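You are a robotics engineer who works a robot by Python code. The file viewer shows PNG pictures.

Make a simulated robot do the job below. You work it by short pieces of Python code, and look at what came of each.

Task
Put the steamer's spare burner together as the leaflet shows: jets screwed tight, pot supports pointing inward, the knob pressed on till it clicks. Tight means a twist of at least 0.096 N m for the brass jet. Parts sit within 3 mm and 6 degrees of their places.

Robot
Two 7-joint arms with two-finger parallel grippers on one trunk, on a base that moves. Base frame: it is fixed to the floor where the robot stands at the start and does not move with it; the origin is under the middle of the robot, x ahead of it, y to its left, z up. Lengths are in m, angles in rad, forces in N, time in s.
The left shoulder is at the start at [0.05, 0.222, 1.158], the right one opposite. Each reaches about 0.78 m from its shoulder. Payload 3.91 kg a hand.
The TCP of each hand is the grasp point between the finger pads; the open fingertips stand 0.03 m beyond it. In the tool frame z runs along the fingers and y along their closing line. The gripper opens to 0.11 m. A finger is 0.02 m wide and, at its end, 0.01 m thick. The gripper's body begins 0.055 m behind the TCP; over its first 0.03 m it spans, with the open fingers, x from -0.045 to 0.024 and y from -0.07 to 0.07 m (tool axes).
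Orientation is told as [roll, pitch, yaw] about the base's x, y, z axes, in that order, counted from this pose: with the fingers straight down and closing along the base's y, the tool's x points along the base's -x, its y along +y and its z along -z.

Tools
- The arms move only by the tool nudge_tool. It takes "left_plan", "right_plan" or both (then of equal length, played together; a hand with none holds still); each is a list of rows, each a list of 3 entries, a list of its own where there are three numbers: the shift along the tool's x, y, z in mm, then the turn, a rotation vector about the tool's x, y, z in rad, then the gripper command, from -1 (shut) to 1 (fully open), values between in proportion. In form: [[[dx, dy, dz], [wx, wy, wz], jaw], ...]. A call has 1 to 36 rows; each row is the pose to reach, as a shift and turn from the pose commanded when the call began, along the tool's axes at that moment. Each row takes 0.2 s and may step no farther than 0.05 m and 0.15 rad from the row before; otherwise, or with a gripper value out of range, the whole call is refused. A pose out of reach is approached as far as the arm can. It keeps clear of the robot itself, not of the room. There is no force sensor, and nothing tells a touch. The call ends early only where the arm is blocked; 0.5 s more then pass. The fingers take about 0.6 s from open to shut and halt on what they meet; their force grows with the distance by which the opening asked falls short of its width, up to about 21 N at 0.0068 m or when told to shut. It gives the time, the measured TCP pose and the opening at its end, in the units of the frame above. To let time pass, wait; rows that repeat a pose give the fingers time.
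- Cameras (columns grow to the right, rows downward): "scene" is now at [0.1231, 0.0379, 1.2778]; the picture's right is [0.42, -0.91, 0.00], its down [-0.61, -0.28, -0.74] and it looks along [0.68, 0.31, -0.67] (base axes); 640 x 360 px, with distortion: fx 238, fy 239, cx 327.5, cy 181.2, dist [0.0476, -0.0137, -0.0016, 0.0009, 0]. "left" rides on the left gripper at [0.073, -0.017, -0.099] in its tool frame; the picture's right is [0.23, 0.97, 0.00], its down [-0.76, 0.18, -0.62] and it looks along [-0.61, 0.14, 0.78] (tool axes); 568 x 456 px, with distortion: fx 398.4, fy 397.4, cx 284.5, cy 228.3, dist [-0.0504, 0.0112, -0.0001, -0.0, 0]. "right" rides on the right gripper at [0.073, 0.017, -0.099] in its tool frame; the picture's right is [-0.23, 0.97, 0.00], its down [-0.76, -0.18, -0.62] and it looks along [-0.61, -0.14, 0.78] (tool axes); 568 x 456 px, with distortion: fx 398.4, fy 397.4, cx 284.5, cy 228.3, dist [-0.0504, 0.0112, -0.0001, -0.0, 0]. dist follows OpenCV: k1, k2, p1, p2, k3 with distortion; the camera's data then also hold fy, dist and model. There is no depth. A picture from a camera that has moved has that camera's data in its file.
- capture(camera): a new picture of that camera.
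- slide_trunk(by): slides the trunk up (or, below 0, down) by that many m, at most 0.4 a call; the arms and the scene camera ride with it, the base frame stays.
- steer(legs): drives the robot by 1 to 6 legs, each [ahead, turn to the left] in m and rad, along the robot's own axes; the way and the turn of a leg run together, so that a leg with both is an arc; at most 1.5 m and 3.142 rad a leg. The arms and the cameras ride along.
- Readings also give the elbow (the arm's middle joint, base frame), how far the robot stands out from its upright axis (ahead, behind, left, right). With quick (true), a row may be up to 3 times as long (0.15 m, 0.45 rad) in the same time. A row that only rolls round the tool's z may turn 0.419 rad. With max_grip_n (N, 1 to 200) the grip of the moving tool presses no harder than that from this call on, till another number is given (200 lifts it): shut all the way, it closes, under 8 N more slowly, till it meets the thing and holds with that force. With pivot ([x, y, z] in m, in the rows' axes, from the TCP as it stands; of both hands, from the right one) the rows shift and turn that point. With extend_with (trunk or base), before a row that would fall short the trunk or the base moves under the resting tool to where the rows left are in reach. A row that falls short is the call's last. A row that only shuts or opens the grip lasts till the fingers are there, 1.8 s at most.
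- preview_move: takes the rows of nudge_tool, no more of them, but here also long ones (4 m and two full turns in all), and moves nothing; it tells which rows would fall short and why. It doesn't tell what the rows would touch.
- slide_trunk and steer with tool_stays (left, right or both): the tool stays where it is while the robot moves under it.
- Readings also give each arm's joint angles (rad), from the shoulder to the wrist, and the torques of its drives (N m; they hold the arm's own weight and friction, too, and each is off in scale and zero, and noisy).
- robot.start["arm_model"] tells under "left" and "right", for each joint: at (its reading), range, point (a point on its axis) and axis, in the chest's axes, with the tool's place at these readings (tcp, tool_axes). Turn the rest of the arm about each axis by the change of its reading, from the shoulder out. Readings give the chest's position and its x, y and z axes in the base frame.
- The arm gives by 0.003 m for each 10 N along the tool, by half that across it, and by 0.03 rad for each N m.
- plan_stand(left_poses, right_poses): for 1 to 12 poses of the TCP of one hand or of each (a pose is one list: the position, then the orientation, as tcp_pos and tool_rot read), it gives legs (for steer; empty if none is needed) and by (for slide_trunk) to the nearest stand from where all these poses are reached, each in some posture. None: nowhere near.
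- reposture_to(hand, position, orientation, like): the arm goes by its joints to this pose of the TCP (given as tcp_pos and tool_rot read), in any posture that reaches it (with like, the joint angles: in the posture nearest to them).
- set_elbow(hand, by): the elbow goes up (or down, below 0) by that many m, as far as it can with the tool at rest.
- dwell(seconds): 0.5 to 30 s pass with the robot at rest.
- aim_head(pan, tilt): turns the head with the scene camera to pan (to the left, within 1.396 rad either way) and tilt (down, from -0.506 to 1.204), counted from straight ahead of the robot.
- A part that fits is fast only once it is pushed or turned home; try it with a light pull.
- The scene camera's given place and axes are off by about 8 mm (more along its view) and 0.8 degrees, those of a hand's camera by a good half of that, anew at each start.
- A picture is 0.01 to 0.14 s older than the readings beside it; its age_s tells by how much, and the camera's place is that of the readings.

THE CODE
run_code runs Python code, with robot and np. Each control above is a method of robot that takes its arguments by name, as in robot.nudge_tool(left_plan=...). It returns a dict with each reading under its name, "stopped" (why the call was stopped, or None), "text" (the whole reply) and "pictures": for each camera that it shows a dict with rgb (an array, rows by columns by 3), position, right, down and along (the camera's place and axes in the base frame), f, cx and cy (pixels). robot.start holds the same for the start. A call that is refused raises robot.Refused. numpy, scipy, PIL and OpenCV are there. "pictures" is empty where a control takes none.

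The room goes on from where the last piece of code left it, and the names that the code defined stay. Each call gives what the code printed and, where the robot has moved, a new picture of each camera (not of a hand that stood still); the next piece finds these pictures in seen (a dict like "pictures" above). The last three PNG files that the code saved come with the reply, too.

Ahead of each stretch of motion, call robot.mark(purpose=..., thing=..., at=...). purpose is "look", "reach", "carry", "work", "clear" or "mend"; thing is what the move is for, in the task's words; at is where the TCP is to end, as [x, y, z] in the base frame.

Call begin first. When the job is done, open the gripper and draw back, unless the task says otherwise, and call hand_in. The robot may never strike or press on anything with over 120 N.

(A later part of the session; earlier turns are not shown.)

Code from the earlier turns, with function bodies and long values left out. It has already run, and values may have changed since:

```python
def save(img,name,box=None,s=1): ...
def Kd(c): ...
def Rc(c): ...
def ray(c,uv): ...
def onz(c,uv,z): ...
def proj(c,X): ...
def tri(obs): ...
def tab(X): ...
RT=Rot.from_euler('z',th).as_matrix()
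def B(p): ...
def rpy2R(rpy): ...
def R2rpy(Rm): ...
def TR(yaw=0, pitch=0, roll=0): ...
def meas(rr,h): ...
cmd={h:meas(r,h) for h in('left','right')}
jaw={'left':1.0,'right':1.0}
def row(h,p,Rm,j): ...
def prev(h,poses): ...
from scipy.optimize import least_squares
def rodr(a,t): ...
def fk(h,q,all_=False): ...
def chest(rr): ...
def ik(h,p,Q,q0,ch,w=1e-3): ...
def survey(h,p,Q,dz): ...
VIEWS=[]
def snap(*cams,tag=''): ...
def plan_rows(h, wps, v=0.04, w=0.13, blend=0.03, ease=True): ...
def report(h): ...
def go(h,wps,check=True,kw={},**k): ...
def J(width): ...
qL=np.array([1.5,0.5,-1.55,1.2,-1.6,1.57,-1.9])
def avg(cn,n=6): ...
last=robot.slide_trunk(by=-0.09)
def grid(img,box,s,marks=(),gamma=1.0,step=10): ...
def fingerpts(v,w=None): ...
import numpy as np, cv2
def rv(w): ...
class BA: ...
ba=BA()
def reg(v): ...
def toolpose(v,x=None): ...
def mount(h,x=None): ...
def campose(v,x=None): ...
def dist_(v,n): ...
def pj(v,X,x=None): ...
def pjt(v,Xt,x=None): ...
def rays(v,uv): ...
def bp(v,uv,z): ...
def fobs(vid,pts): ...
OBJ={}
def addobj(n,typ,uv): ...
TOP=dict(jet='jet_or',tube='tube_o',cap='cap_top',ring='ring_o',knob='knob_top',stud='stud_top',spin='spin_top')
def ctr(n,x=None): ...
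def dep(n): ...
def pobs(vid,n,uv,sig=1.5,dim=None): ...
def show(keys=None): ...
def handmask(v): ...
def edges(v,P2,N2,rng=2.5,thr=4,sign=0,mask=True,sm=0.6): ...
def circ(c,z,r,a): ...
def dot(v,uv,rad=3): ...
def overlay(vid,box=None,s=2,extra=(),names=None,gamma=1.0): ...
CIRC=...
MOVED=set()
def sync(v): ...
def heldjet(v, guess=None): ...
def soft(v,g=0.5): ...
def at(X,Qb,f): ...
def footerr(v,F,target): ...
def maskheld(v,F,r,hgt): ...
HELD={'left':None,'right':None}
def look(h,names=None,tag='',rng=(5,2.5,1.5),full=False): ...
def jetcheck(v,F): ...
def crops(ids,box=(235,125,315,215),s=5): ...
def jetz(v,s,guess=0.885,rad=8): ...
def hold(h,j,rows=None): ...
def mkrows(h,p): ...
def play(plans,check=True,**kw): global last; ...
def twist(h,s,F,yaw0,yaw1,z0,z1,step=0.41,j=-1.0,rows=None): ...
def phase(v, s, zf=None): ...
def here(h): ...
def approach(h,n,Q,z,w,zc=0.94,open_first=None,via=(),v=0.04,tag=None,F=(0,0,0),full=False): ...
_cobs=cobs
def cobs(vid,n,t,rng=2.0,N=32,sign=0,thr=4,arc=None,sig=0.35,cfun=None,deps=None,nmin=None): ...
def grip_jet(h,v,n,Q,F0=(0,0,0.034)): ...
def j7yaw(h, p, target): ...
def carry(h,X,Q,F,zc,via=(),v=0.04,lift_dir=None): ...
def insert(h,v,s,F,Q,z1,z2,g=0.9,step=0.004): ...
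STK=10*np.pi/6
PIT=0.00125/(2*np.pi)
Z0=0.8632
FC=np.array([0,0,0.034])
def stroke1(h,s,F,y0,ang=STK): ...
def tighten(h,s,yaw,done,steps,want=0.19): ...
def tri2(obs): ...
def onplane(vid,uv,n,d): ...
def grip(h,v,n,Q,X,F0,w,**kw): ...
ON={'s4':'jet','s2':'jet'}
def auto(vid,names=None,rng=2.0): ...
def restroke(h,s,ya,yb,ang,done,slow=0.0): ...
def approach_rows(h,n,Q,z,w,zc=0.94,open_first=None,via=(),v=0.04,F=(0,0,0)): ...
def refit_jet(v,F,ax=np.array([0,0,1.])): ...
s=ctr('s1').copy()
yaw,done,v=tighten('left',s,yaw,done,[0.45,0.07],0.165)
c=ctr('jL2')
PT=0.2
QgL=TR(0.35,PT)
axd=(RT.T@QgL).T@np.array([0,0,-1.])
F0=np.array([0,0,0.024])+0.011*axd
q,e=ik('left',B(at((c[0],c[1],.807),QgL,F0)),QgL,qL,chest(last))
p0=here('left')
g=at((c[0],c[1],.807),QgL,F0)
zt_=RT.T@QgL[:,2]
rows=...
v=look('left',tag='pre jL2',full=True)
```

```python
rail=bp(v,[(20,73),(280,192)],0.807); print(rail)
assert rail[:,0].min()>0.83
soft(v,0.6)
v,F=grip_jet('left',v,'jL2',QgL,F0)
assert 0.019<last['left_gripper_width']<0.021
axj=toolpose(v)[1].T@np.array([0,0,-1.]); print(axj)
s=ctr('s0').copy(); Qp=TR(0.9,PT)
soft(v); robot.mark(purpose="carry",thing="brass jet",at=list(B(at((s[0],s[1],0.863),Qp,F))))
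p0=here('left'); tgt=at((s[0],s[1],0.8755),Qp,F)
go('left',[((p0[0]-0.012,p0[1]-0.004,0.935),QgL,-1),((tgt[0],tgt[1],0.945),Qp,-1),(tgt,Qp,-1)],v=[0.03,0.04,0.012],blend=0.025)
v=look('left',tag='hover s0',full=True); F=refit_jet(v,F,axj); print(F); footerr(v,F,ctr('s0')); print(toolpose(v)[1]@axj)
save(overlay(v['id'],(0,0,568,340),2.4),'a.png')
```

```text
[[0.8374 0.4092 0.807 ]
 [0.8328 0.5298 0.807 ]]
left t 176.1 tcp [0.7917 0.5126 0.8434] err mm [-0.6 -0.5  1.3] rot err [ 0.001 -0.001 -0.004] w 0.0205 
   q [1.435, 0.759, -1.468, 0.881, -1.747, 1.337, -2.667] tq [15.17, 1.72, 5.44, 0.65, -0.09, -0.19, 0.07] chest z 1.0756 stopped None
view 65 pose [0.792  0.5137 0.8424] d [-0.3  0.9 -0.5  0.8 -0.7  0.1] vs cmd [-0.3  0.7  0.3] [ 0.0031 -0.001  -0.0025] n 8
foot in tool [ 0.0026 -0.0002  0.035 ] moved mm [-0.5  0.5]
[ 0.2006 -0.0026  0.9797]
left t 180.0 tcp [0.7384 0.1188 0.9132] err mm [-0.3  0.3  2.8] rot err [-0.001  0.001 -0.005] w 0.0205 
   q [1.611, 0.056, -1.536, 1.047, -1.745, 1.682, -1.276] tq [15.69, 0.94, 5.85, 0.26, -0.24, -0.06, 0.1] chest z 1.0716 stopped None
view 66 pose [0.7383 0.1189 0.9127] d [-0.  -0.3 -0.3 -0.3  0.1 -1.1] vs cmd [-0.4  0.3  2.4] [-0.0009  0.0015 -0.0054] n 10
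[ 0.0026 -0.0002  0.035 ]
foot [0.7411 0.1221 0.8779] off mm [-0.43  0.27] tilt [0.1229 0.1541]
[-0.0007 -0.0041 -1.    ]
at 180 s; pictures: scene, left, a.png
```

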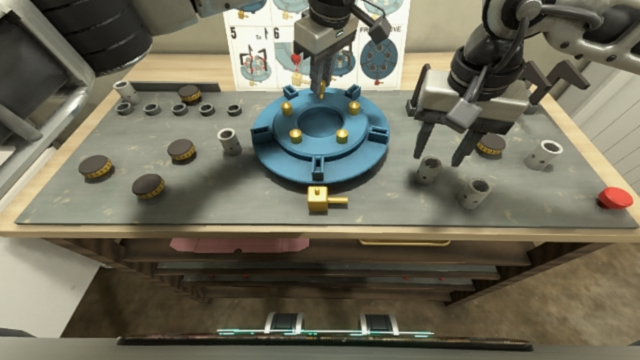

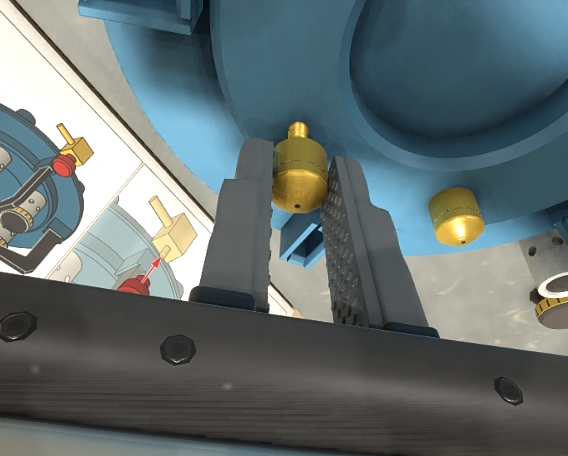

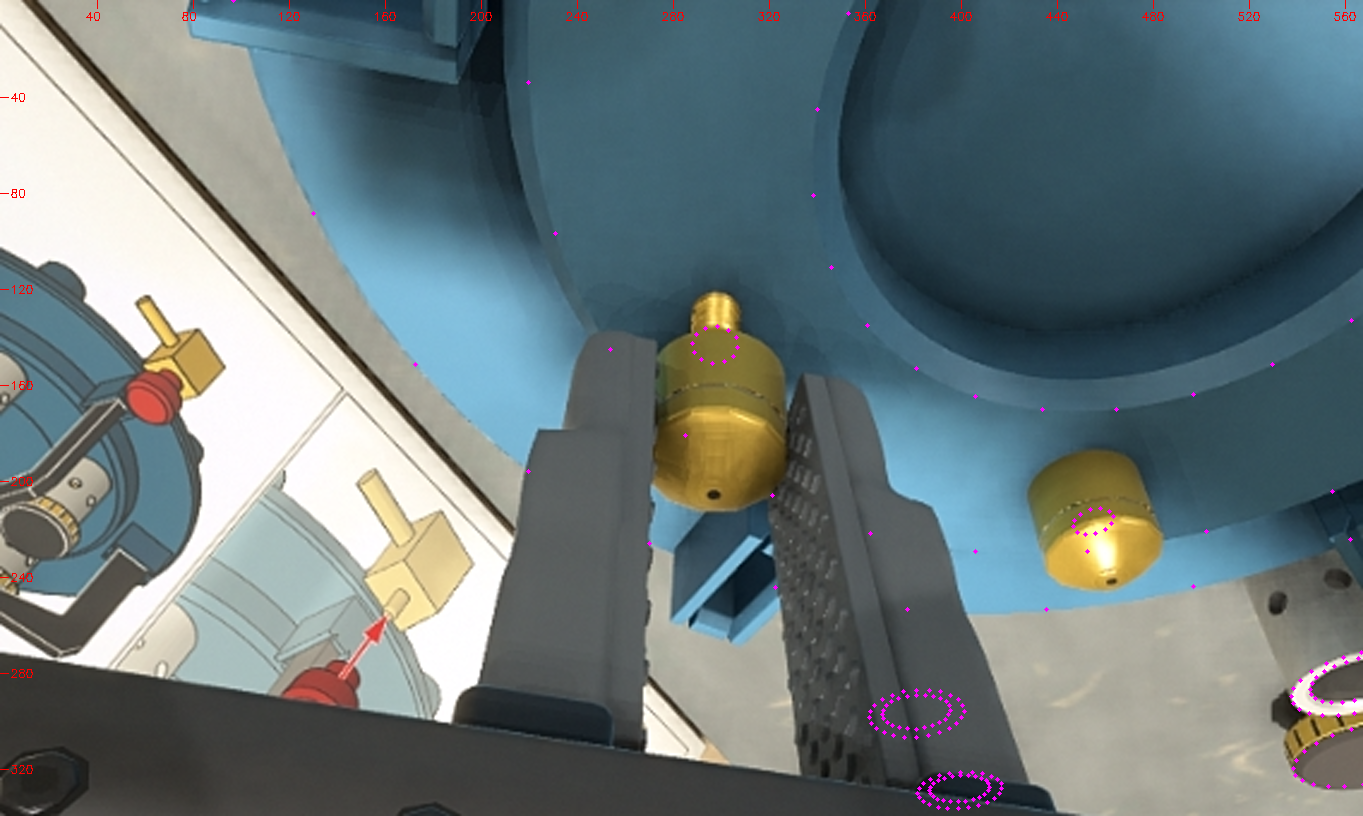

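```python
s=ctr('s0').copy(); MOVED.add('s0')
insert('left',v,s,F,Qp,0.8720,0.8622,g=0.7)
v=look('left',tag='on s0'); footerr(v,F,s); print(jetz(v,s),phase(v,s))
```

```text
left t 181.1 tcp [0.7392 0.1178 0.8979] err mm [ 0.6 -0.7  0.8] rot err [-0.001  0.001  0.002] w 0.0205 
   q [1.587, 0.051, -1.55, 1.04, -1.758, 1.66, -1.265] tq [12.63, 0.25, 4.38, -0.11, -0.22, -0.44, 0.13] chest z 1.0719 stopped None
view 67 pose [0.7385 0.1181 0.8987] d [-0.8 -0.   0.3 -0.1  0.1  0.4] vs cmd [-0.2 -0.4  1.6] [-0.0002  0.0006  0.0029] n 9
foot [0.7413 0.1214 0.8638] off mm [-0.23 -0.42] tilt [0.1225 0.1557]
(np.float64(0.86331), array([-0.08,  0.04])) (5.8, 0.095)
at 181 s; pictures: scene, left
```

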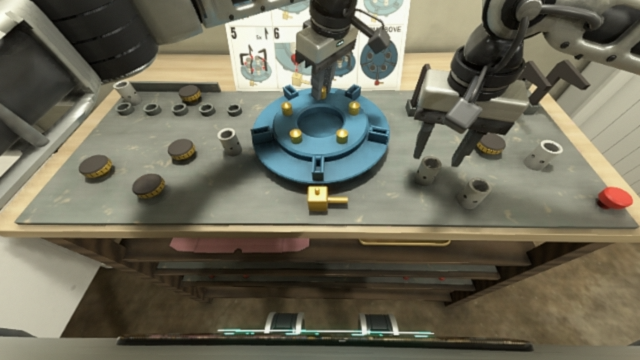

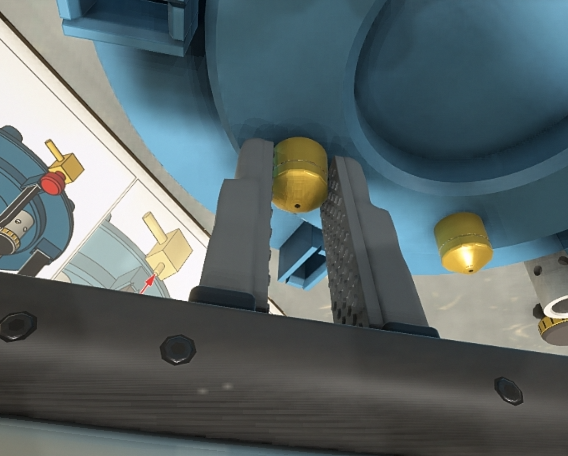

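```python
yend=j7yaw('left',(s[0],s[1],.9),-2.8); y0=0.9-np.radians(13)+5*np.pi/6; A1=y0-yend; print(yend,y0,A1)
robot.mark(purpose="work",thing="brass jet",at=list(B((s[0],s[1],0.8936))))
jaw['left']=J(0.031); rows=hold('left',jaw['left'])
rows+=plan_rows('left',[(at((s[0],s[1],Z0),TR(1.05),FC),TR(1.05),jaw['left'])],ease=False)
rows+=twist('left',s,FC,1.05,y0,Z0,Z0,0.405,jaw['left'],rows); rows+=hold('left',-1,rows)
rows+=[(rows[-1][0]-[0,0,0.0015],rows[-1][1],-1.0)]
rows+=twist('left',s,FC,y0,yend,0.8617,0.8617-A1*PIT+0.0005,0.405,-1,rows)
HELD['left']=(FC,0.0108,0.022)
play({'left':rows})
v=look('left',tag='stroke1'); footerr(v,FC,s); z=jetz(v,s); print(z,phase(v,s),Z0-A1*PIT)
assert z[0]<0.8629
yb=yend+STK
restroke('left',s,yend,yb,STK,A1)
restroke('left',s,yend,yb,STK,A1+STK)
done=18.9; v,z=restroke('left',s,yend,yb,done-A1-2*STK,A1+2*STK,slow=0.6); yaw=yb-(done-A1-2*STK)
```

```text
-0.5232440387760957 3.2911010752322314 3.814345114008327
left t 186.6 tcp [0.7413 0.122  0.8949] err mm [-0.2  0.1 -0.5] rot err [ 0.004  0.006 -0.001] w 0.0198 
   q [1.566, 0.082, -1.506, 0.951, -1.609, 1.627, -2.803] tq [16.23, 0.46, 5.54, -0.59, -0.6, -0.92, 0.03] chest z 1.0718 stopped None
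view 68 pose [0.7407 0.1223 0.8947] d [-0.4 -0.3 -0.8 -0.2 -0.2  0.8] vs cmd [-0.8  0.4 -0.7] [ 0.0046  0.0068 -0.0004] n 5
foot [0.7405 0.1225 0.8607] off mm [-1.05  0.61] tilt [-0.0068  0.0046]
(np.float64(0.86256), array([-0.04, -0.17])) (21.9, 0.071) 0.8624411601505589
left t 193.5 tcp [0.74   0.1225 0.8949] err mm [-1.6  0.6 -0.3] rot err [ 0.002  0.003 -0.002] w 0.0198 
   q [1.559, 0.086, -1.508, 0.96, -1.614, 1.616, -2.798] tq [18.36, 0.08, 5.99, -0.46, -0.35, -0.48, 0.02] chest z 1.0748 stopped None
view 69 pose [0.741  0.1222 0.8937] d [ 0.2 -0.6 -0.9 -0.1 -0.   0.9] vs cmd [-0.5  0.3 -1.5] [0.0015 0.0032 0.0005] n 5
foot [0.7409 0.1222 0.8597] off mm [-0.61  0.38] tilt [-0.0032  0.0015]
>>> turned 9.05 expect 0.8614 (np.float64(0.86147), array([-0.03, -0.14])) (19.0, 0.075)
left t 200.2 tcp [0.7397 0.1226 0.8954] err mm [-1.8  0.7  1.2] rot err [ 0.     0.    -0.004] w 0.0198 
   q [1.56, 0.089, -1.501, 0.965, -1.618, 1.621, -2.8] tq [15.29, 0.94, 4.36, -0.3, -0.4, -0.21, 0.01] chest z 1.0721 stopped None
view 70 pose [0.7406 0.1225 0.8943] d [-0.  -0.6 -1.1 -0.1 -0.2  1. ] vs cmd [-0.9  0.7  0.1] [ 0.0003  0.0008 -0.0023] n 6
foot [0.7406 0.1225 0.8603] off mm [-0.92  0.69] tilt [-0.0008  0.0003]
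>>> turned 14.29 expect 0.86036 (np.float64(0.86029), array([0.01, 0.04])) (17.4, 0.115)
left t 207.2 tcp [0.7426 0.1219 0.8924] err mm [ 1.   0.1 -0.8] rot err [0.002 0.002 0.011] w 0.0199 
   q [1.553, 0.084, -1.503, 0.955, -1.623, 1.618, -2.169] tq [18.49, 0.46, 6.13, -0.03, -0.39, -0.27, -0.13] chest z 1.0744 stopped None
view 71 pose [0.7414 0.122  0.8918] d [-1.  -0.5 -0.4 -0.3  0.2  0.2] vs cmd [-0.2  0.1 -1.5] [0.0013 0.0029 0.01  ] n 5
foot [0.7413 0.122  0.8578] off mm [-0.27  0.17] tilt [-0.0029  0.0013]
>>> turned 18.9 expect 0.85944 (np.float64(0.8596), array([-0.05,  0.13])) (19.8, 0.14)
at 207 s; pictures: scene, left
```

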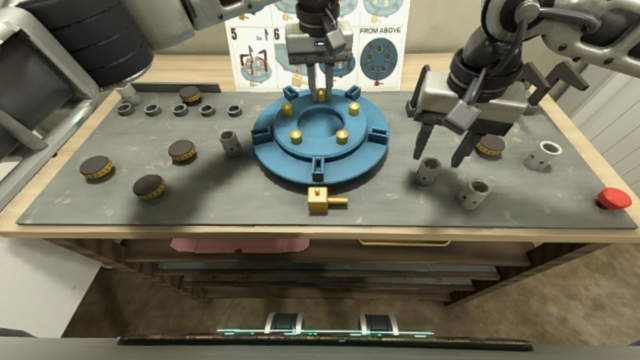

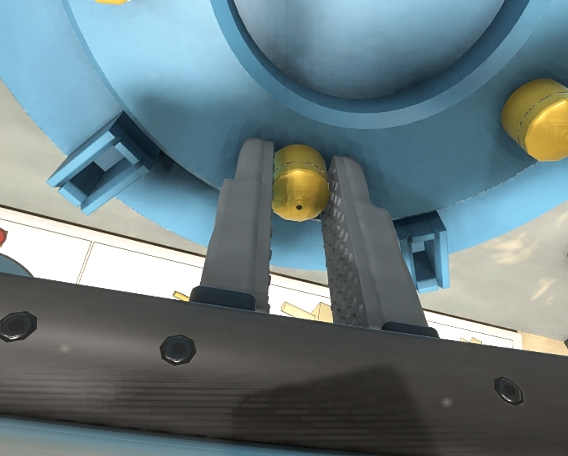

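```python
yaw,done,v=tighten('left',s,yaw,done,[0.58],0.165)
```

```text
left t 208.5 tcp [0.7426 0.1211 0.8924] err mm [ 1.  -0.8 -0.8] rot err [-0.002  0.002  0.005] w 0.0202 
   q [1.559, 0.08, -1.51, 0.948, -1.614, 1.614, -2.756] tq [16.8, 0.38, 5.55, -0.32, -0.4, -0.12, -0.16] chest z 1.0744 stopped None
view 72 pose [0.7421 0.1217 0.8918] d [-1.2 -0.2 -0.4 -0.2  0.1  1.4] vs cmd [ 0.6 -0.1 -1.4] [-0.      0.0021  0.0066] n 6
>>> turned 19.48 torque 0.16 (np.float64(0.85942), array([-0.03, -0.17])) (20.6, 0.165)
at 208 s; pictures: scene, left
```

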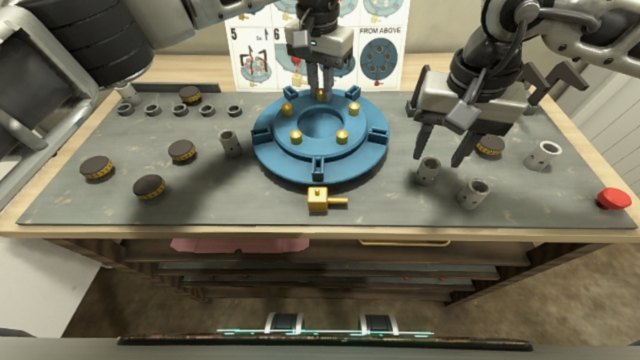

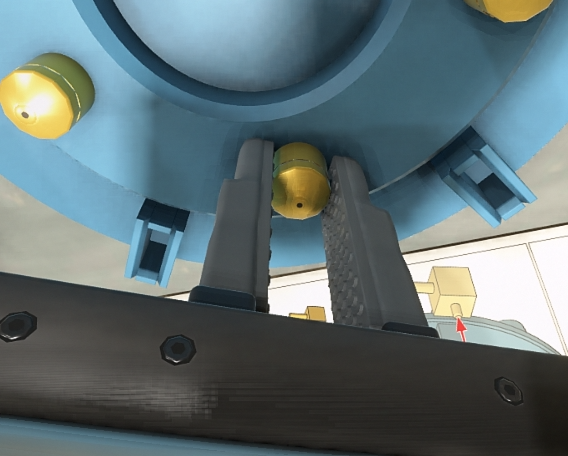

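```python
ON['s0']='jet'; HELD['left']=None
def basis(ax):
    e1=np.array([1.,0,0])-ax[0]*ax; e1/=np.linalg.norm(e1); return e1,np.cross(ax,e1)
def fitheld(v,F,ax,circles,axial=False,rngs=(4,2,1.5)):
    # circles: (height over the foot, radius, arc counted from the camera side or None)
    e1,e2=basis(ax); F=np.array(F,float); old=v.get('mask'); v['mask']=handmask(v)
    def pts(F,hh,r,a): return F-hh*ax+r*(np.cos(a)[:,None]*e1+np.sin(a)[:,None]*e2)
    for g in rngs:
        obs=[]
        for hh,r,arc in circles:
            a=np.linspace(0,2*np.pi,48,endpoint=False) if arc is None else np.linspace(arc[0],arc[1],24)
            P2=pjt(v,pts(F,hh,r,a)); T2=pjt(v,pts(F,hh,r,a+1e-3))-P2; N2=np.c_[T2[:,1],-T2[:,0]]; N2/=np.linalg.norm(N2,axis=1)[:,None]
            E,i=edges(v,P2,N2,g,3,0); obs.append((hh,r,a[i],E,N2[i]))
        mk=lambda d:F+1e-3*(d[0]*e1+d[1]*e2+(d[2]*ax if axial else 0))
        res=lambda d:np.concatenate([np.sum((pjt(v,pts(mk(d),hh,r,a))-E)*N,1) for hh,r,a,E,N in obs if len(a)])
        so=least_squares(res,np.zeros(3 if axial else 2),loss='cauchy',f_scale=0.4); F=mk(so.x)
    v['held_pts']=np.vstack([pjt(v,pts(F,hh,r,np.linspace(0,2*np.pi,24))) for hh,r,_ in circles])
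    if old is not None: v['mask']=old
    print('held',F,'n',[len(o[2]) for o in obs],'med',round(float(np.median(np.abs(so.fun))),2)); return F
show(['tube_o','tube_i','tube_b','jet_b','b_o','cap_top'])
ZM=0.8072; HT=0.0457
def F_for(Q,zt,hh):   # foot in tool axes, if the tool's point (0,0,zt) is on the axis hh over the foot
    axd=(RT.T@Q).T@np.array([0,0,-1.]); return np.array([0,0,zt])+hh*axd
c=ctr('tL2'); PTL=0.25; QgL=TR(0.45,PTL); F0L=F_for(QgL,0.019,HT-0.012)
g=at((c[0],c[1],ZM),QgL,F0L); zt_=RT.T@QgL[:,2]; p0=here('left')
robot.mark(purpose="reach",thing="mixing tube",at=list(B((ctr('tR1')[0],ctr('tR1')[1],0.86))))
jaw['left']=J(0.032); rl=hold('left',jaw['left'])
rl+=plan_rows('left',[((p0[0],p0[1],0.95),cmd['left'][1],J(.032)),(g-zt_*0.095,QgL,J(.048)),(g-zt_*0.037,QgL,J(.048))],v=[.035,.04,.022])
vR=look('right',tag='pre tR1 again'); soft(vR,0.8)
Qg=TR(-0.3); c=ctr('tR1').copy(); F0=F_for(Qg,0.019,HT-0.012)
rr=plan_rows('right',[(at((c[0],c[1],ZM),Qg,F0),Qg,J(0.044))],v=0.018)
rr=hold('right',jaw['right'])*(len(rl)-len(rr))+rr
play({'left':rl,'right':rr})
vL=look('left',tag='pre tL2'); v=look('right',tag='around tR1')
```

```text
tube_o [0.8539 0.016 ]
tube_i [0.8528 0.0111]
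tube_b [0.8084 0.0162]
jet_b [0.8077 0.0104]
b_o [0.8599 0.09  ]
cap_top [0.8326 0.0228]
view 73 pose [ 0.5662 -0.0726  0.8957] d [ 0.2 -0.2 -0.4 -0.  -0.2  0.4] vs cmd [-0.7 -1.9  0.7] [-0.0012  0.0005  0.0024] n 5
left t 212.6 tcp [0.7819 0.5717 0.8944] err mm [ 0.   0.3 -0.8] rot err [ 0.002 -0.001  0.004] w 0.0475 
   q [1.529, 0.85, -1.459, 0.866, -1.758, 1.389, -2.674] tq [14.64, 0.87, 5.47, 0.61, -0.2, -0.22, 0.11] chest z 1.0744 stopped None
right t 212.6 tcp [ 0.5682 -0.0698  0.8614] err mm [1.4 0.9 1.5] rot err [-0.002 -0.     0.002] w 0.0447 
   q [1.326, 0.85, -1.368, 2.093, -1.703, 1.665, -1.618] tq [11.54, 1.57, 4.7, 0.72, 0.2, -0.16, 0.0] chest z 1.0744 stopped None
view 74 pose [0.7824 0.5713 0.8939] d [-0.2 -0.2 -0.4 -0.   0.4 -0.2] vs cmd [ 0.5 -0.1 -1.2] [ 0.0018 -0.0013  0.0039] n 4
view 75 pose [ 0.5673 -0.0696  0.8607] d [-0.6 -0.   0.1  0.2 -0.1 -0.6] vs cmd [0.5 1.1 0.8] [-0.0019 -0.0016  0.0032] n 4
at 213 s; pictures: scene, right, left
```

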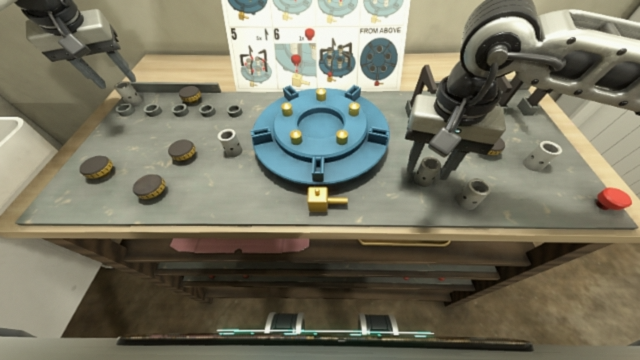

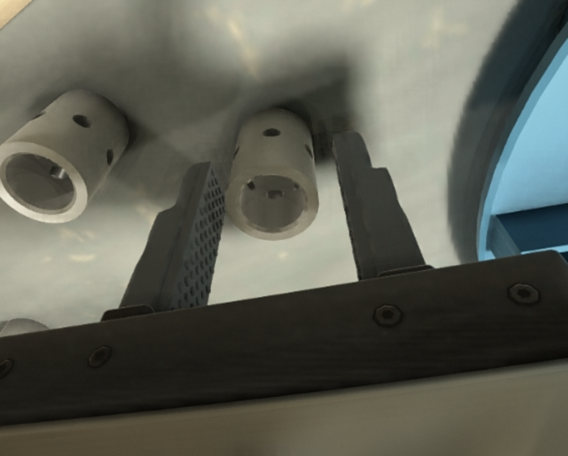

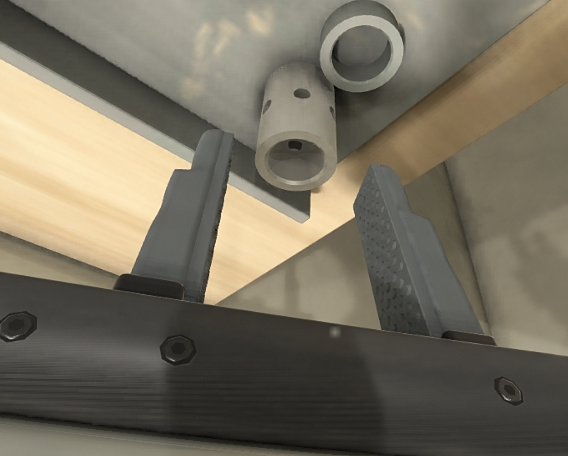

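```python
ZM=0.8075; ZR=0.8599
TUBE=[(0.0464,0.0160,None),(0.0453,0.0111,None),(0.0009,0.0162,(-1.1,1.1))]
def close_on(h,n,circles,mask,**kw):
    c=ctr(n).copy(); MOVED.add(n); return c
def measure_grip(h,c,circles,mask,z=None):
    HELD[h]=mask; v=look(h,tag='grip'); p,Q=toolpose(v); ax=Q.T@np.array([0,0,-1.])
    F=Q.T@(np.r_[c,ZM if z is None else z]-p); F=fitheld(v,F,ax,circles); HELD[h]=(F,)+tuple(mask[1:]); return v,F,ax
def showheld(v,name,box=None,s=4):
    box=box or ((190,70,390,300) if v['cam']=='right' else (200,70,400,300))
    save(grid(v['rgb'],box,s,[(p[0],p[1],(0,255,0)) for p in v['held_pts']],0.7),name)
play({'right':hold('right',-1)},max_grip_n=200); MOVED.add('tR1')
v,F,ax=measure_grip('right',c,TUBE,(F0,0.019,0.047)); showheld(v,'a.png')
assert 0.030<last['right_gripper_width']<0.034
s=ctr('s2').copy(); Qp=TR(0.0)
soft(v); robot.mark(purpose="carry",thing="mixing tube",at=list(B(at((s[0],s[1],ZR),Qp,F))))
carry('right',(s[0],s[1],0.8885),Qp,F,0.965)
v=look('right',tag='tube over s2',full=True); F=fitheld(v,F,ax,TUBE); footerr(v,F,ctr('s2')); showheld(v,'b.png')
```

```text
right t 213.1 tcp [ 0.5681 -0.0698  0.8617] err mm [1.3 0.9 1.8] rot err [-0.    -0.001  0.002] w 0.0308 
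   q [1.326, 0.85, -1.368, 2.093, -1.703, 1.667, -1.618] tq [11.51, 1.66, 4.82, 0.94, 0.13, -0.15, 0.03] chest z 1.0744 stopped None
view 76 pose [ 0.5671 -0.0696  0.8608] d [-0.7 -0.1 -0.  -0.3  0.1 -0.1] vs cmd [0.3 1.1 0.9] [-0.0012 -0.0019  0.0037] n 3
held [0.0001 0.0001 0.0533] n [25, 39, 20] med 0.21
right t 215.8 tcp [0.616  0.1629 0.9451] err mm [1.2 0.2 3.3] rot err [ 0.003 -0.004 -0.001] w 0.0308 
   q [1.641, 0.044, -1.464, 1.414, -1.524, 1.686, -1.759] tq [15.64, 0.98, 5.51, 0.14, 0.13, -0.15, 0.04] chest z 1.0753 stopped None
view 77 pose [0.616  0.1627 0.9437] d [ 0.4 -0.5 -0.6 -0.3 -0.5 -0.3] vs cmd [1.3 0.1 1.9] [ 0.0039 -0.006  -0.0011] n 13
held [ 0.     -0.      0.0533] n [21, 41, 24] med 0.12
foot [0.6163 0.1629 0.8904] off mm [1.55 0.16] tilt [0.006  0.0039]
at 216 s; pictures: scene, right, a.png, b.png
```

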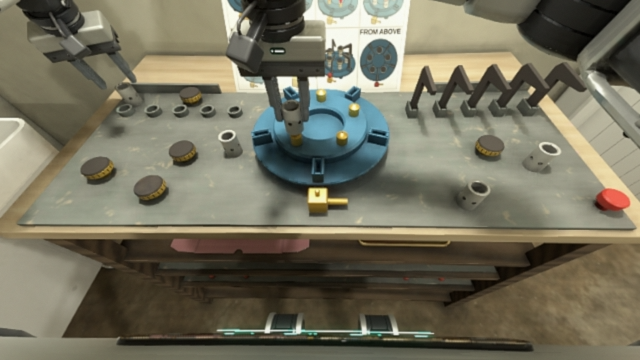

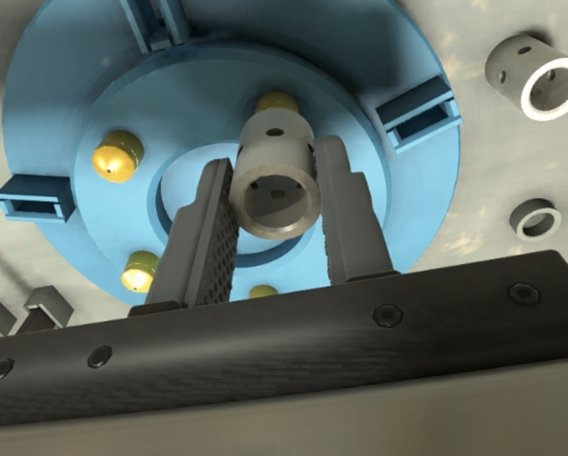

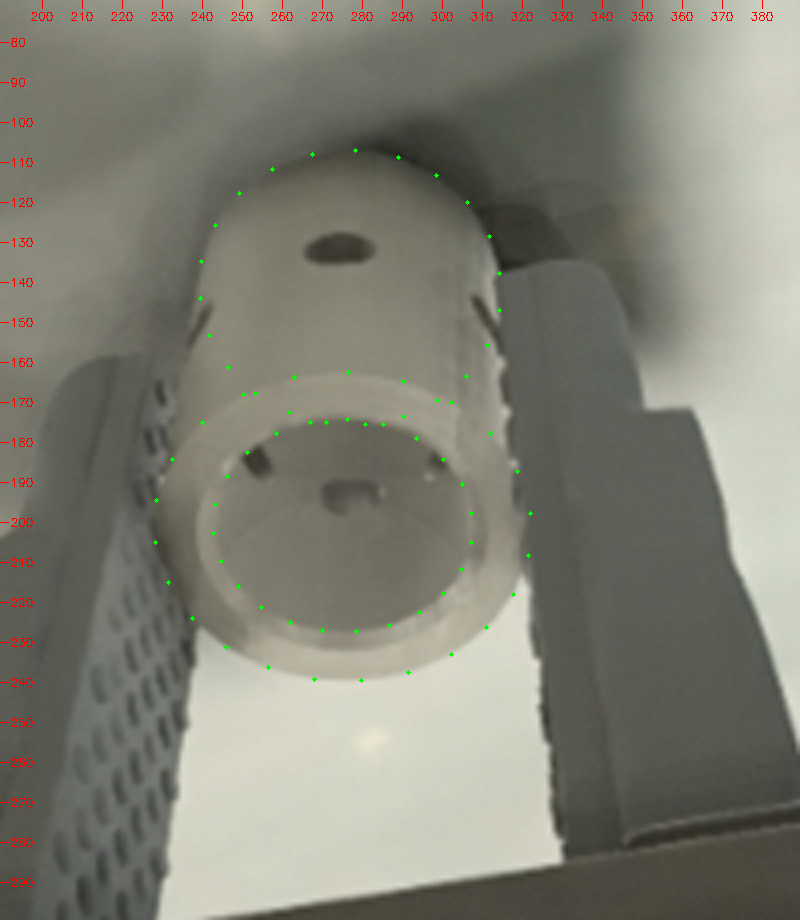

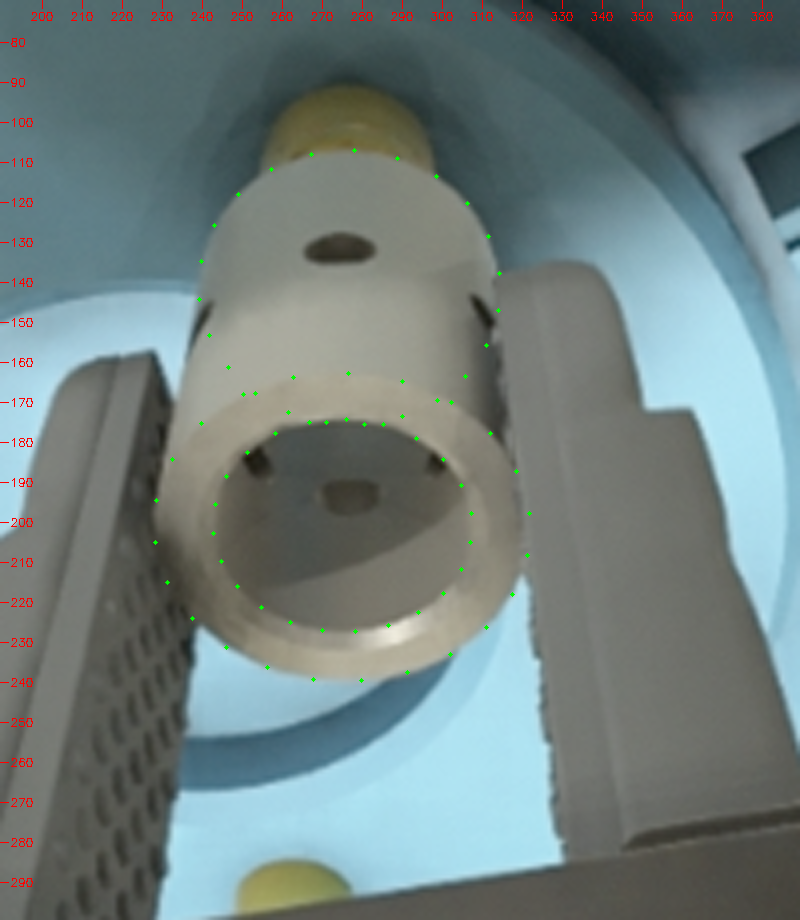

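```python
s=ctr('s2').copy(); del ON['s2']
def insert(h,v,s,F,Q,z1,z2,g=0.8,step=0.006):
    soft(v,g)
    go(h,[(at((s[0],s[1],z1),Q,F),Q,-1),(at((s[0],s[1],z2),Q,F),Q,-1)],v=[0.005,step],blend=0.001,ease=False)
insert('right',v,s,F,Qp,0.8815,ZR-0.0025)
v=look('right',tag='tube on s2'); F2=fitheld(v,F,ax,TUBE,axial=True); footerr(v,F,s); footerr(v,F2,s); showheld(v,'a.png')
```

```text
right t 217.3 tcp [0.615  0.1631 0.9133] err mm [0.2 0.3 2.6] rot err [-0.004 -0.001 -0.   ] w 0.0308 
   q [1.59, 0.044, -1.504, 1.426, -1.562, 1.642, -1.752] tq [12.72, 0.36, 4.04, -0.05, 0.14, -0.27, 0.0] chest z 1.0754 stopped None
view 78 pose [0.6139 0.1634 0.9129] d [-0.5 -0.3 -0.5  0.3  0.4 -0.5] vs cmd [-1.   0.6  2.2] [-0.0028 -0.0016 -0.0006] n 9
held [-0.0003 -0.      0.0538] n [27, 37, 24] med 0.16
foot [0.6139 0.1632 0.8596] off mm [-0.87  0.46] tilt [ 0.0016 -0.0028]
foot [0.6142 0.1632 0.8591] off mm [-0.51  0.43] tilt [ 0.0016 -0.0028]
at 217 s; pictures: scene, right, a.png
```

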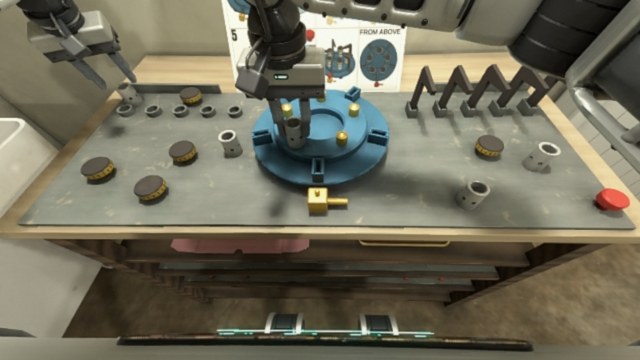

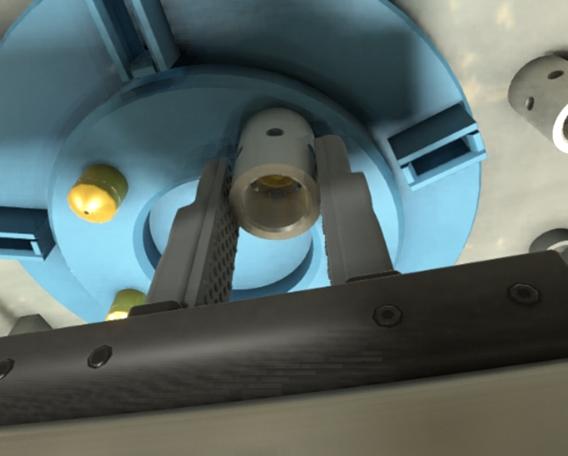

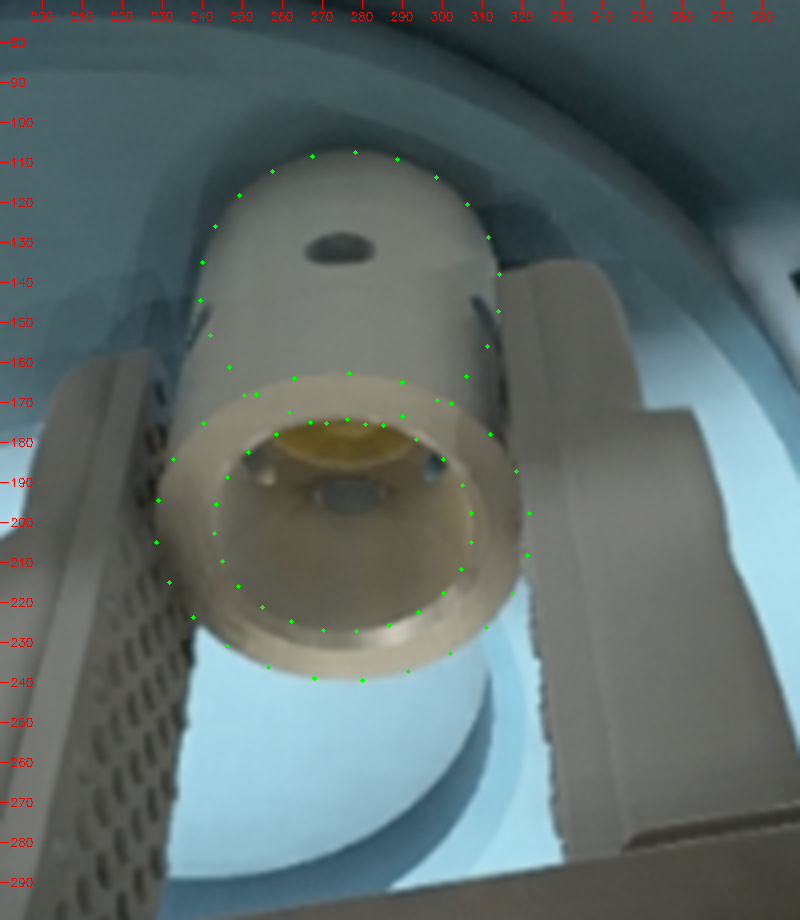

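```python
robot.mark(purpose="work",thing="mixing tube",at=list(B(at((s[0],s[1],ZR),Qp,F))))
go('right',[(at((s[0],s[1],ZR+0.002),Qp,F),Qp,-1)],v=0.003,ease=False)
v=look('right',tag='tube pull'); F2=fitheld(v,F,ax,TUBE,axial=True); footerr(v,F,s); footerr(v,F2,s)
```

```text
right t 217.9 tcp [0.614  0.1615 0.9131] err mm [-0.8 -1.3 -2.1] rot err [-0.006  0.004  0.001] w 0.0308 
   q [1.59, 0.045, -1.504, 1.428, -1.559, 1.646, -1.752] tq [15.42, 1.1, 5.43, 0.52, 0.24, -0.08, 0.0] chest z 1.0752 stopped None
view 79 pose [0.614  0.1626 0.9132] d [ 0.3  0.3  0.7  1.  -0.  -1.1] vs cmd [-0.8 -0.2 -2.1] [-0.0045  0.0025 -0.0001] n 8
held [-0.0003 -0.      0.0538] n [27, 38, 24] med 0.17
foot [0.6138 0.1624 0.8598] off mm [-0.94 -0.4 ] tilt [-0.0025 -0.0045]
foot [0.6142 0.1624 0.8593] off mm [-0.6  -0.42] tilt [-0.0025 -0.0045]
at 218 s; pictures: scene
```

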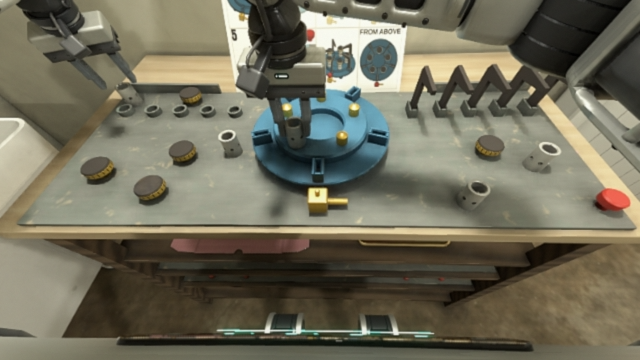

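```python
go('right',[(at((s[0],s[1],ZR+0.0045),Qp,F),Qp,-1)],v=0.003,ease=False)
v=look('right',tag='tube pull2'); F2=fitheld(v,F,ax,TUBE,axial=True); footerr(v,F,s); footerr(v,F2,s)
```

```text
right t 218.4 tcp [0.6145 0.1623 0.9165] err mm [-0.3 -0.5 -1.2] rot err [-0.006  0.004  0.001] w 0.0308 
   q [1.595, 0.045, -1.501, 1.426, -1.555, 1.649, -1.754] tq [15.67, 0.23, 5.53, -0.09, 0.21, -0.07, 0.0] chest z 1.0753 stopped None
view 80 pose [0.6141 0.1625 0.9159] d [-0.1 -0.1 -0.2  0.9 -0.1 -1.7] vs cmd [-0.7 -0.3 -1.9] [-0.0045  0.0021 -0.0005] n 8
held [-0.0002 -0.      0.0537] n [26, 38, 24] med 0.14
foot [0.614  0.1622 0.8625] off mm [-0.79 -0.56] tilt [-0.0021 -0.0045]
foot [0.6142 0.1622 0.8622] off mm [-0.57 -0.58] tilt [-0.0021 -0.0045]
at 218 s; pictures: scene
```

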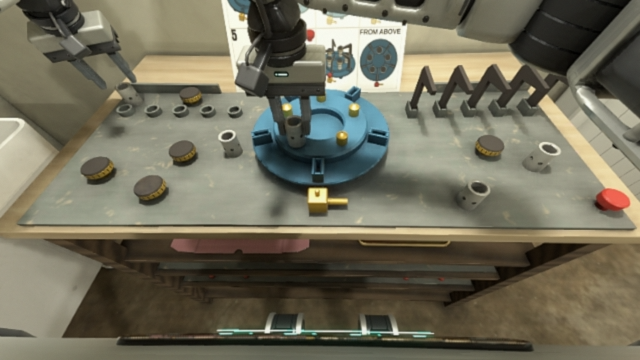

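```python
soft(v,0.6)
go('right',[(at((s[0],s[1],ZR-0.006),Qp,F),Qp,-1)],v=0.004,ease=False)
v=look('right',tag='tube press2'); F2=fitheld(v,F,ax,TUBE,axial=True); footerr(v,F,s); footerr(v,F2,s)
go('right',[(at((s[0],s[1],ZR+0.003),Qp,F),Qp,-1)],v=0.004,ease=False)
v=look('right',tag='tube pull3'); F2=fitheld(v,F,ax,TUBE,axial=True); footerr(v,F,s); footerr(v,F2,s)
```

```text
right t 219.3 tcp [0.615  0.1634 0.9143] err mm [0.2 0.6 7.1] rot err [-0.002 -0.002 -0.   ] w 0.0308 
   q [1.588, 0.044, -1.504, 1.424, -1.564, 1.641, -1.754] tq [11.52, 0.76, 2.86, -0.19, -0.39, -0.74, 0.05] chest z 1.0764 stopped None
view 81 pose [0.6139 0.1633 0.9129] d [-0.5 -0.6 -0.3  0.3  0.4 -0.7] vs cmd [-0.9  0.5  5.7] [-0.0007 -0.002   0.0001] n 9
held [-0.0003 -0.0001  0.0539] n [27, 37, 24] med 0.17
foot [0.614  0.1633 0.8596] off mm [-0.75  0.51] tilt [ 0.002  -0.0007]
foot [0.6144 0.1632 0.8591] off mm [-0.37  0.46] tilt [ 0.002  -0.0007]
right t 220.3 tcp [0.615  0.1627 0.9167] err mm [ 0.2 -0.1  0.5] rot err [-0.002 -0.002 -0.   ] w 0.0308 
   q [1.595, 0.049, -1.499, 1.431, -1.557, 1.648, -1.751] tq [15.49, 0.76, 5.68, -0.03, 0.25, -0.04, -0.01] chest z 1.0766 stopped None
view 82 pose [0.6139 0.1623 0.9164] d [-0.1 -0.1  0.1  0.2  0.1 -0.4] vs cmd [-0.9 -0.5  0.1] [-0.0011 -0.0014 -0.    ] n 9
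held [-0.0001 -0.      0.0536] n [26, 37, 24] med 0.15
foot [0.6139 0.1622 0.863 ] off mm [-0.8  -0.55] tilt [ 0.0014 -0.0011]
foot [0.6141 0.1622 0.8627] off mm [-0.61 -0.59] tilt [ 0.0014 -0.0011]
at 220 s; pictures: scene
```

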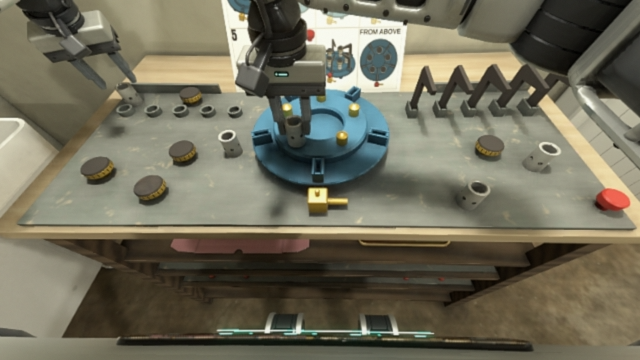

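```python
ba.par('ft_o',[ZR+0.0462,0.0160],np.array([.001,.0002])); ba.par('ft_i',[ZR+0.0451,0.0111],np.array([.001,.0002]))
def pick(h,n,Q,F0,circles,mask,wopen,wpre,back,open_first=None,zc=0.96,via=(),wrange=(0,1),other=None,pre_rows=()):
    # from where the hand is: let go, rise, go above the part, look, go down, shut, measure
    c=ctr(n).copy(); g=at((c[0],c[1],ZM),Q,F0); zt_=RT.T@Q[:,2]; rows=list(pre_rows); HELD[h]=None
    keep=cmd[h]
    if rows: cmd[h]=rows[-1][:2]
    p0=here(h)
    if open_first is not None: jaw[h]=J(open_first); rows+=hold(h,jaw[h])
    wps=[]
    if p0[2]<zc-0.005: wps.append((p0-RT.T@cmd[h][1][:,2]*(zc-p0[2]),cmd[h][1],jaw[h]))
    wps+=list(via)+[(g-zt_*max(zc-g[2],back+0.02),Q,J(wpre)),(g-zt_*back,Q,J(wpre))]
    rows+=plan_rows(h,wps,v=[.035]+[.04]*(len(wps)-2)+[.022],blend=0.025); cmd[h]=keep
    play({h:rows})
    return look(h,tag='pre '+n)
def take(h,v,n,Q,F0,circles,mask,wopen,wrange,g=0.7,**kw):
    c=ctr(n).copy(); soft(v,g)
    rows=plan_rows(h,[(at((c[0],c[1],ZM),Q,F0),Q,J(wopen))],v=0.018); rows+=hold(h,-1,rows)
    play({h:rows},**kw); MOVED.add(n)
    v,F,ax=measure_grip(h,c,circles,(F0,)+mask)
    assert wrange[0]<last[h+'_gripper_width']<wrange[1]
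    return v,F,ax
soft(v,0.8); s=ctr('s2').copy()
pre=plan_rows('right',[(at((s[0]-0.0001,s[1],ZR-0.0008),Qp,F),Qp,-1)],v=0.004,ease=False)
Qg=TR(-0.2); F0=F_for(Qg,0.019,HT-0.012); c=ctr('tR2')
robot.mark(purpose="reach",thing="mixing tube",at=list(B(at((c[0],c[1],ZM),Qg,F0))))
v=pick('right','tR2',Qg,F0,TUBE,None,0.044,0.048,0.034,open_first=0.045,zc=0.96,pre_rows=pre)
save(overlay(v['id'],(0,0,568,340),2.4,names=['tR2','tR3','cR','body']),'a.png')
```

```text
right t 223.9 tcp [ 0.5215 -0.1365  0.8931] err mm [ 1.  -2.7 -1.1] rot err [-0.004  0.004  0.003] w 0.0476 
   q [1.496, 1.155, -1.438, 2.29, -1.548, 1.644, -1.803] tq [9.43, 0.27, 4.31, -0.18, 0.19, -0.15, 0.04] chest z 1.0707 stopped None
view 83 pose [ 0.5216 -0.1353  0.8929] d [ 0.1  0.5  0.3  0.1 -0.1 -0. ] vs cmd [ 1.  -1.5 -1.3] [-0.0031  0.0036  0.0024] n 2
at 224 s; pictures: scene, right, a.png
```

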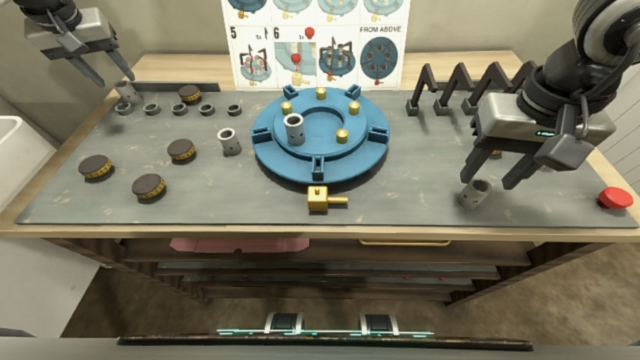

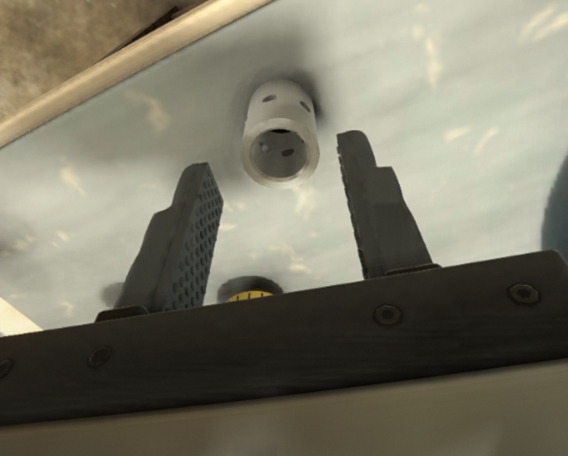

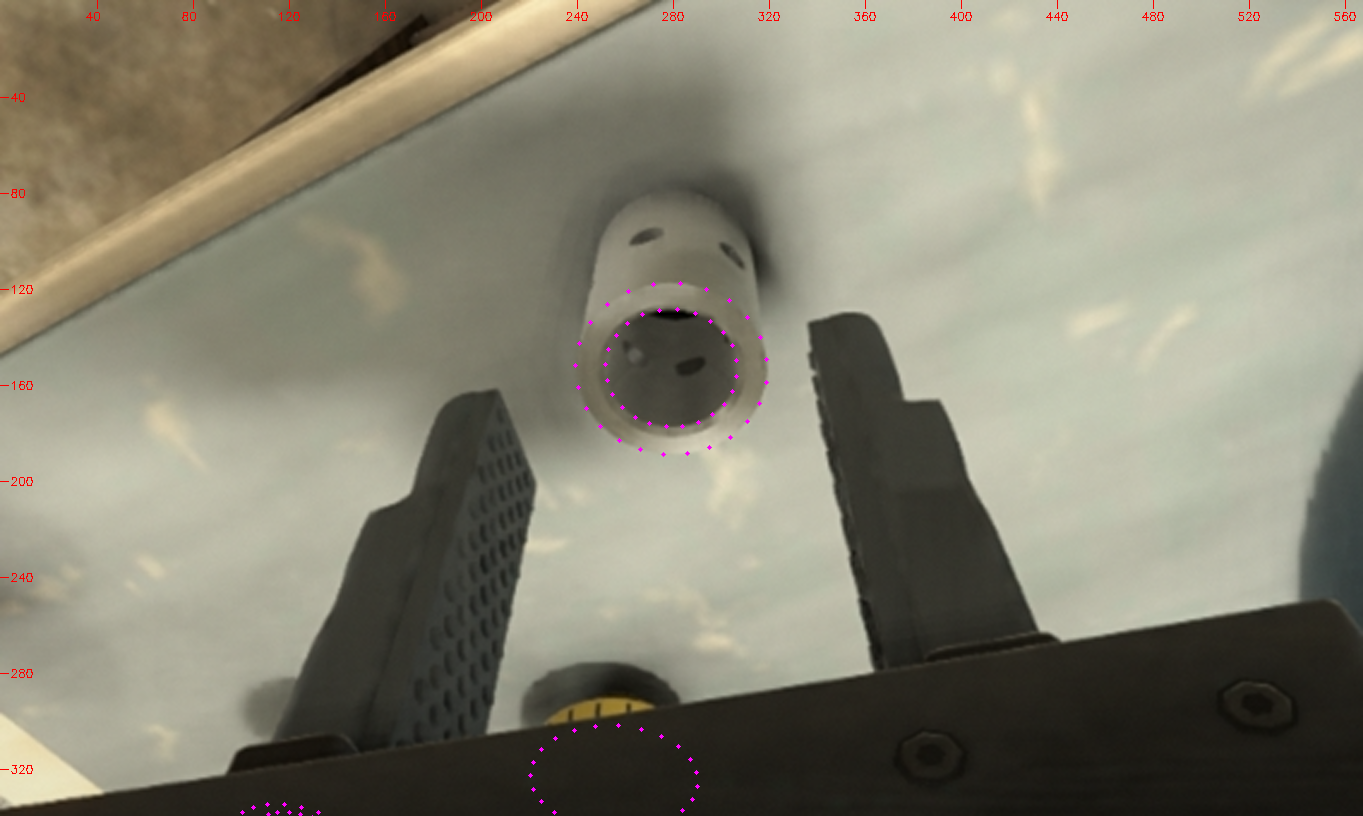

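```python
TOP['ftube']='ft_o'; CIRC['ftube']=['ft_o','ft_i']
def fitted_tube(sn,c=None):
    n='T'+sn; OBJ[n]='ftube'; ba.par(n,ctr(sn).copy() if c is None else c,0.0005)
_auto2=auto
def auto(vid,names=None,rng=2.0):
    _auto2(vid,names,rng); v=VIEWS[vid]
    for n,typ in OBJ.items():
        if typ=='ftube' and n not in MOVED and (names is None or n in names) and v['cam']!='scene':
            _cobs(vid,n,'ft_o',rng,N=48,nmin=10); _cobs(vid,n,'ft_i',rng,N=48,sign=1,nmin=10)
fitted_tube('s2')
def put_tube(h,v,F,ax,sn,Qp,zc=0.975,via=()):
    s=ctr(sn).copy(); soft(v); robot.mark(purpose="carry",thing="mixing tube",at=list(B(at((s[0],s[1],ZR),Qp,F))))
    carry(h,(s[0],s[1],0.8885),Qp,F,zc,via=via)
    v=look(h,tag='tube over '+sn,full=True); F=fitheld(v,F,ax,TUBE); X=footerr(v,F,ctr(sn)); print('axis',toolpose(v)[1]@ax)
    assert np.linalg.norm(X[:2]-ctr(sn))<0.005 and X[2]>0.8845
    s=ctr(sn).copy(); del ON[sn]
    insert(h,v,s,F,Qp,0.8815,ZR-0.002)
    v=look(h,tag='tube on '+sn); F2=fitheld(v,F,ax,TUBE); X=footerr(v,F2,s)
    assert abs(X[2]-ZR)<0.0012
    fitted_tube(sn,X[:2]); return v
v,F,ax=take('right',v,'tR2',Qg,F0,TUBE,(0.019,0.047),0.044,(0.030,0.034))
v=put_tube('right',v,F,ax,'s4',TR(0.0))
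```

```text
right t 225.4 tcp [ 0.5207 -0.1331  0.8598] err mm [ 0.1  0.7 -0.4] rot err [ 0.005 -0.003  0.001] w 0.0314 
   q [1.415, 1.157, -1.482, 2.297, -1.653, 1.567, -1.799] tq [8.8, 1.35, 4.19, 0.45, 0.2, -0.15, -0.02] chest z 1.0707 stopped None
view 84 pose [ 0.5201 -0.1322  0.859 ] d [0. 0. 0. 0. 0. 0.] vs cmd [-0.4  1.6 -1.2] [ 0.0049 -0.0042  0.0013] n 0
held [ 0.0003 -0.0007  0.0515] n [16, 17, 15] med 0.45
right t 228.7 tcp [0.6943 0.0567 0.9411] err mm [0.6 0.9 1.1] rot err [ 0.     0.    -0.003] w 0.0314 
   q [1.634, 0.265, -1.464, 1.311, -1.545, 1.705, -2.082] tq [16.58, 0.85, 5.34, 0.37, 0.1, -0.15, 0.02] chest z 1.071 stopped None
view 85 pose [0.6946 0.0573 0.9406] d [ 0.7 -0.   0.4 -0.4 -0.2  0.2] vs cmd [1.  1.5 0.6] [-0.0002 -0.0012 -0.0032] n 8
held [ 0.0007 -0.0001  0.0515] n [25, 39, 23] med 0.43
foot [0.694  0.0572 0.8891] off mm [0.66 2.07] tilt [ 0.0012 -0.0002]
axis [-0.0019 -0.0058 -1.    ]
right t 230.3 tcp [0.6939 0.0546 0.9116] err mm [-0.1 -0.7  2.2] rot err [0.    0.    0.005] w 0.0314 
   q [1.587, 0.283, -1.489, 1.337, -1.576, 1.658, -2.086] tq [14.95, 0.68, 4.48, 0.4, 0.11, -0.27, -0.02] chest z 1.0711 stopped None
view 86 pose [0.6937 0.0547 0.9122] d [ 0.4 -0.2  1.1 -0.1 -0.1  0.3] vs cmd [-0.3 -0.5  2.8] [ 0.0007 -0.0014  0.0045] n 6
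held [ 0.0007 -0.0001  0.0515] n [24, 39, 18] med 0.46
foot [0.6931 0.0546 0.8607] off mm [-0.27 -0.52] tilt [0.0014 0.0007]
at 230 s; pictures: scene, right
```

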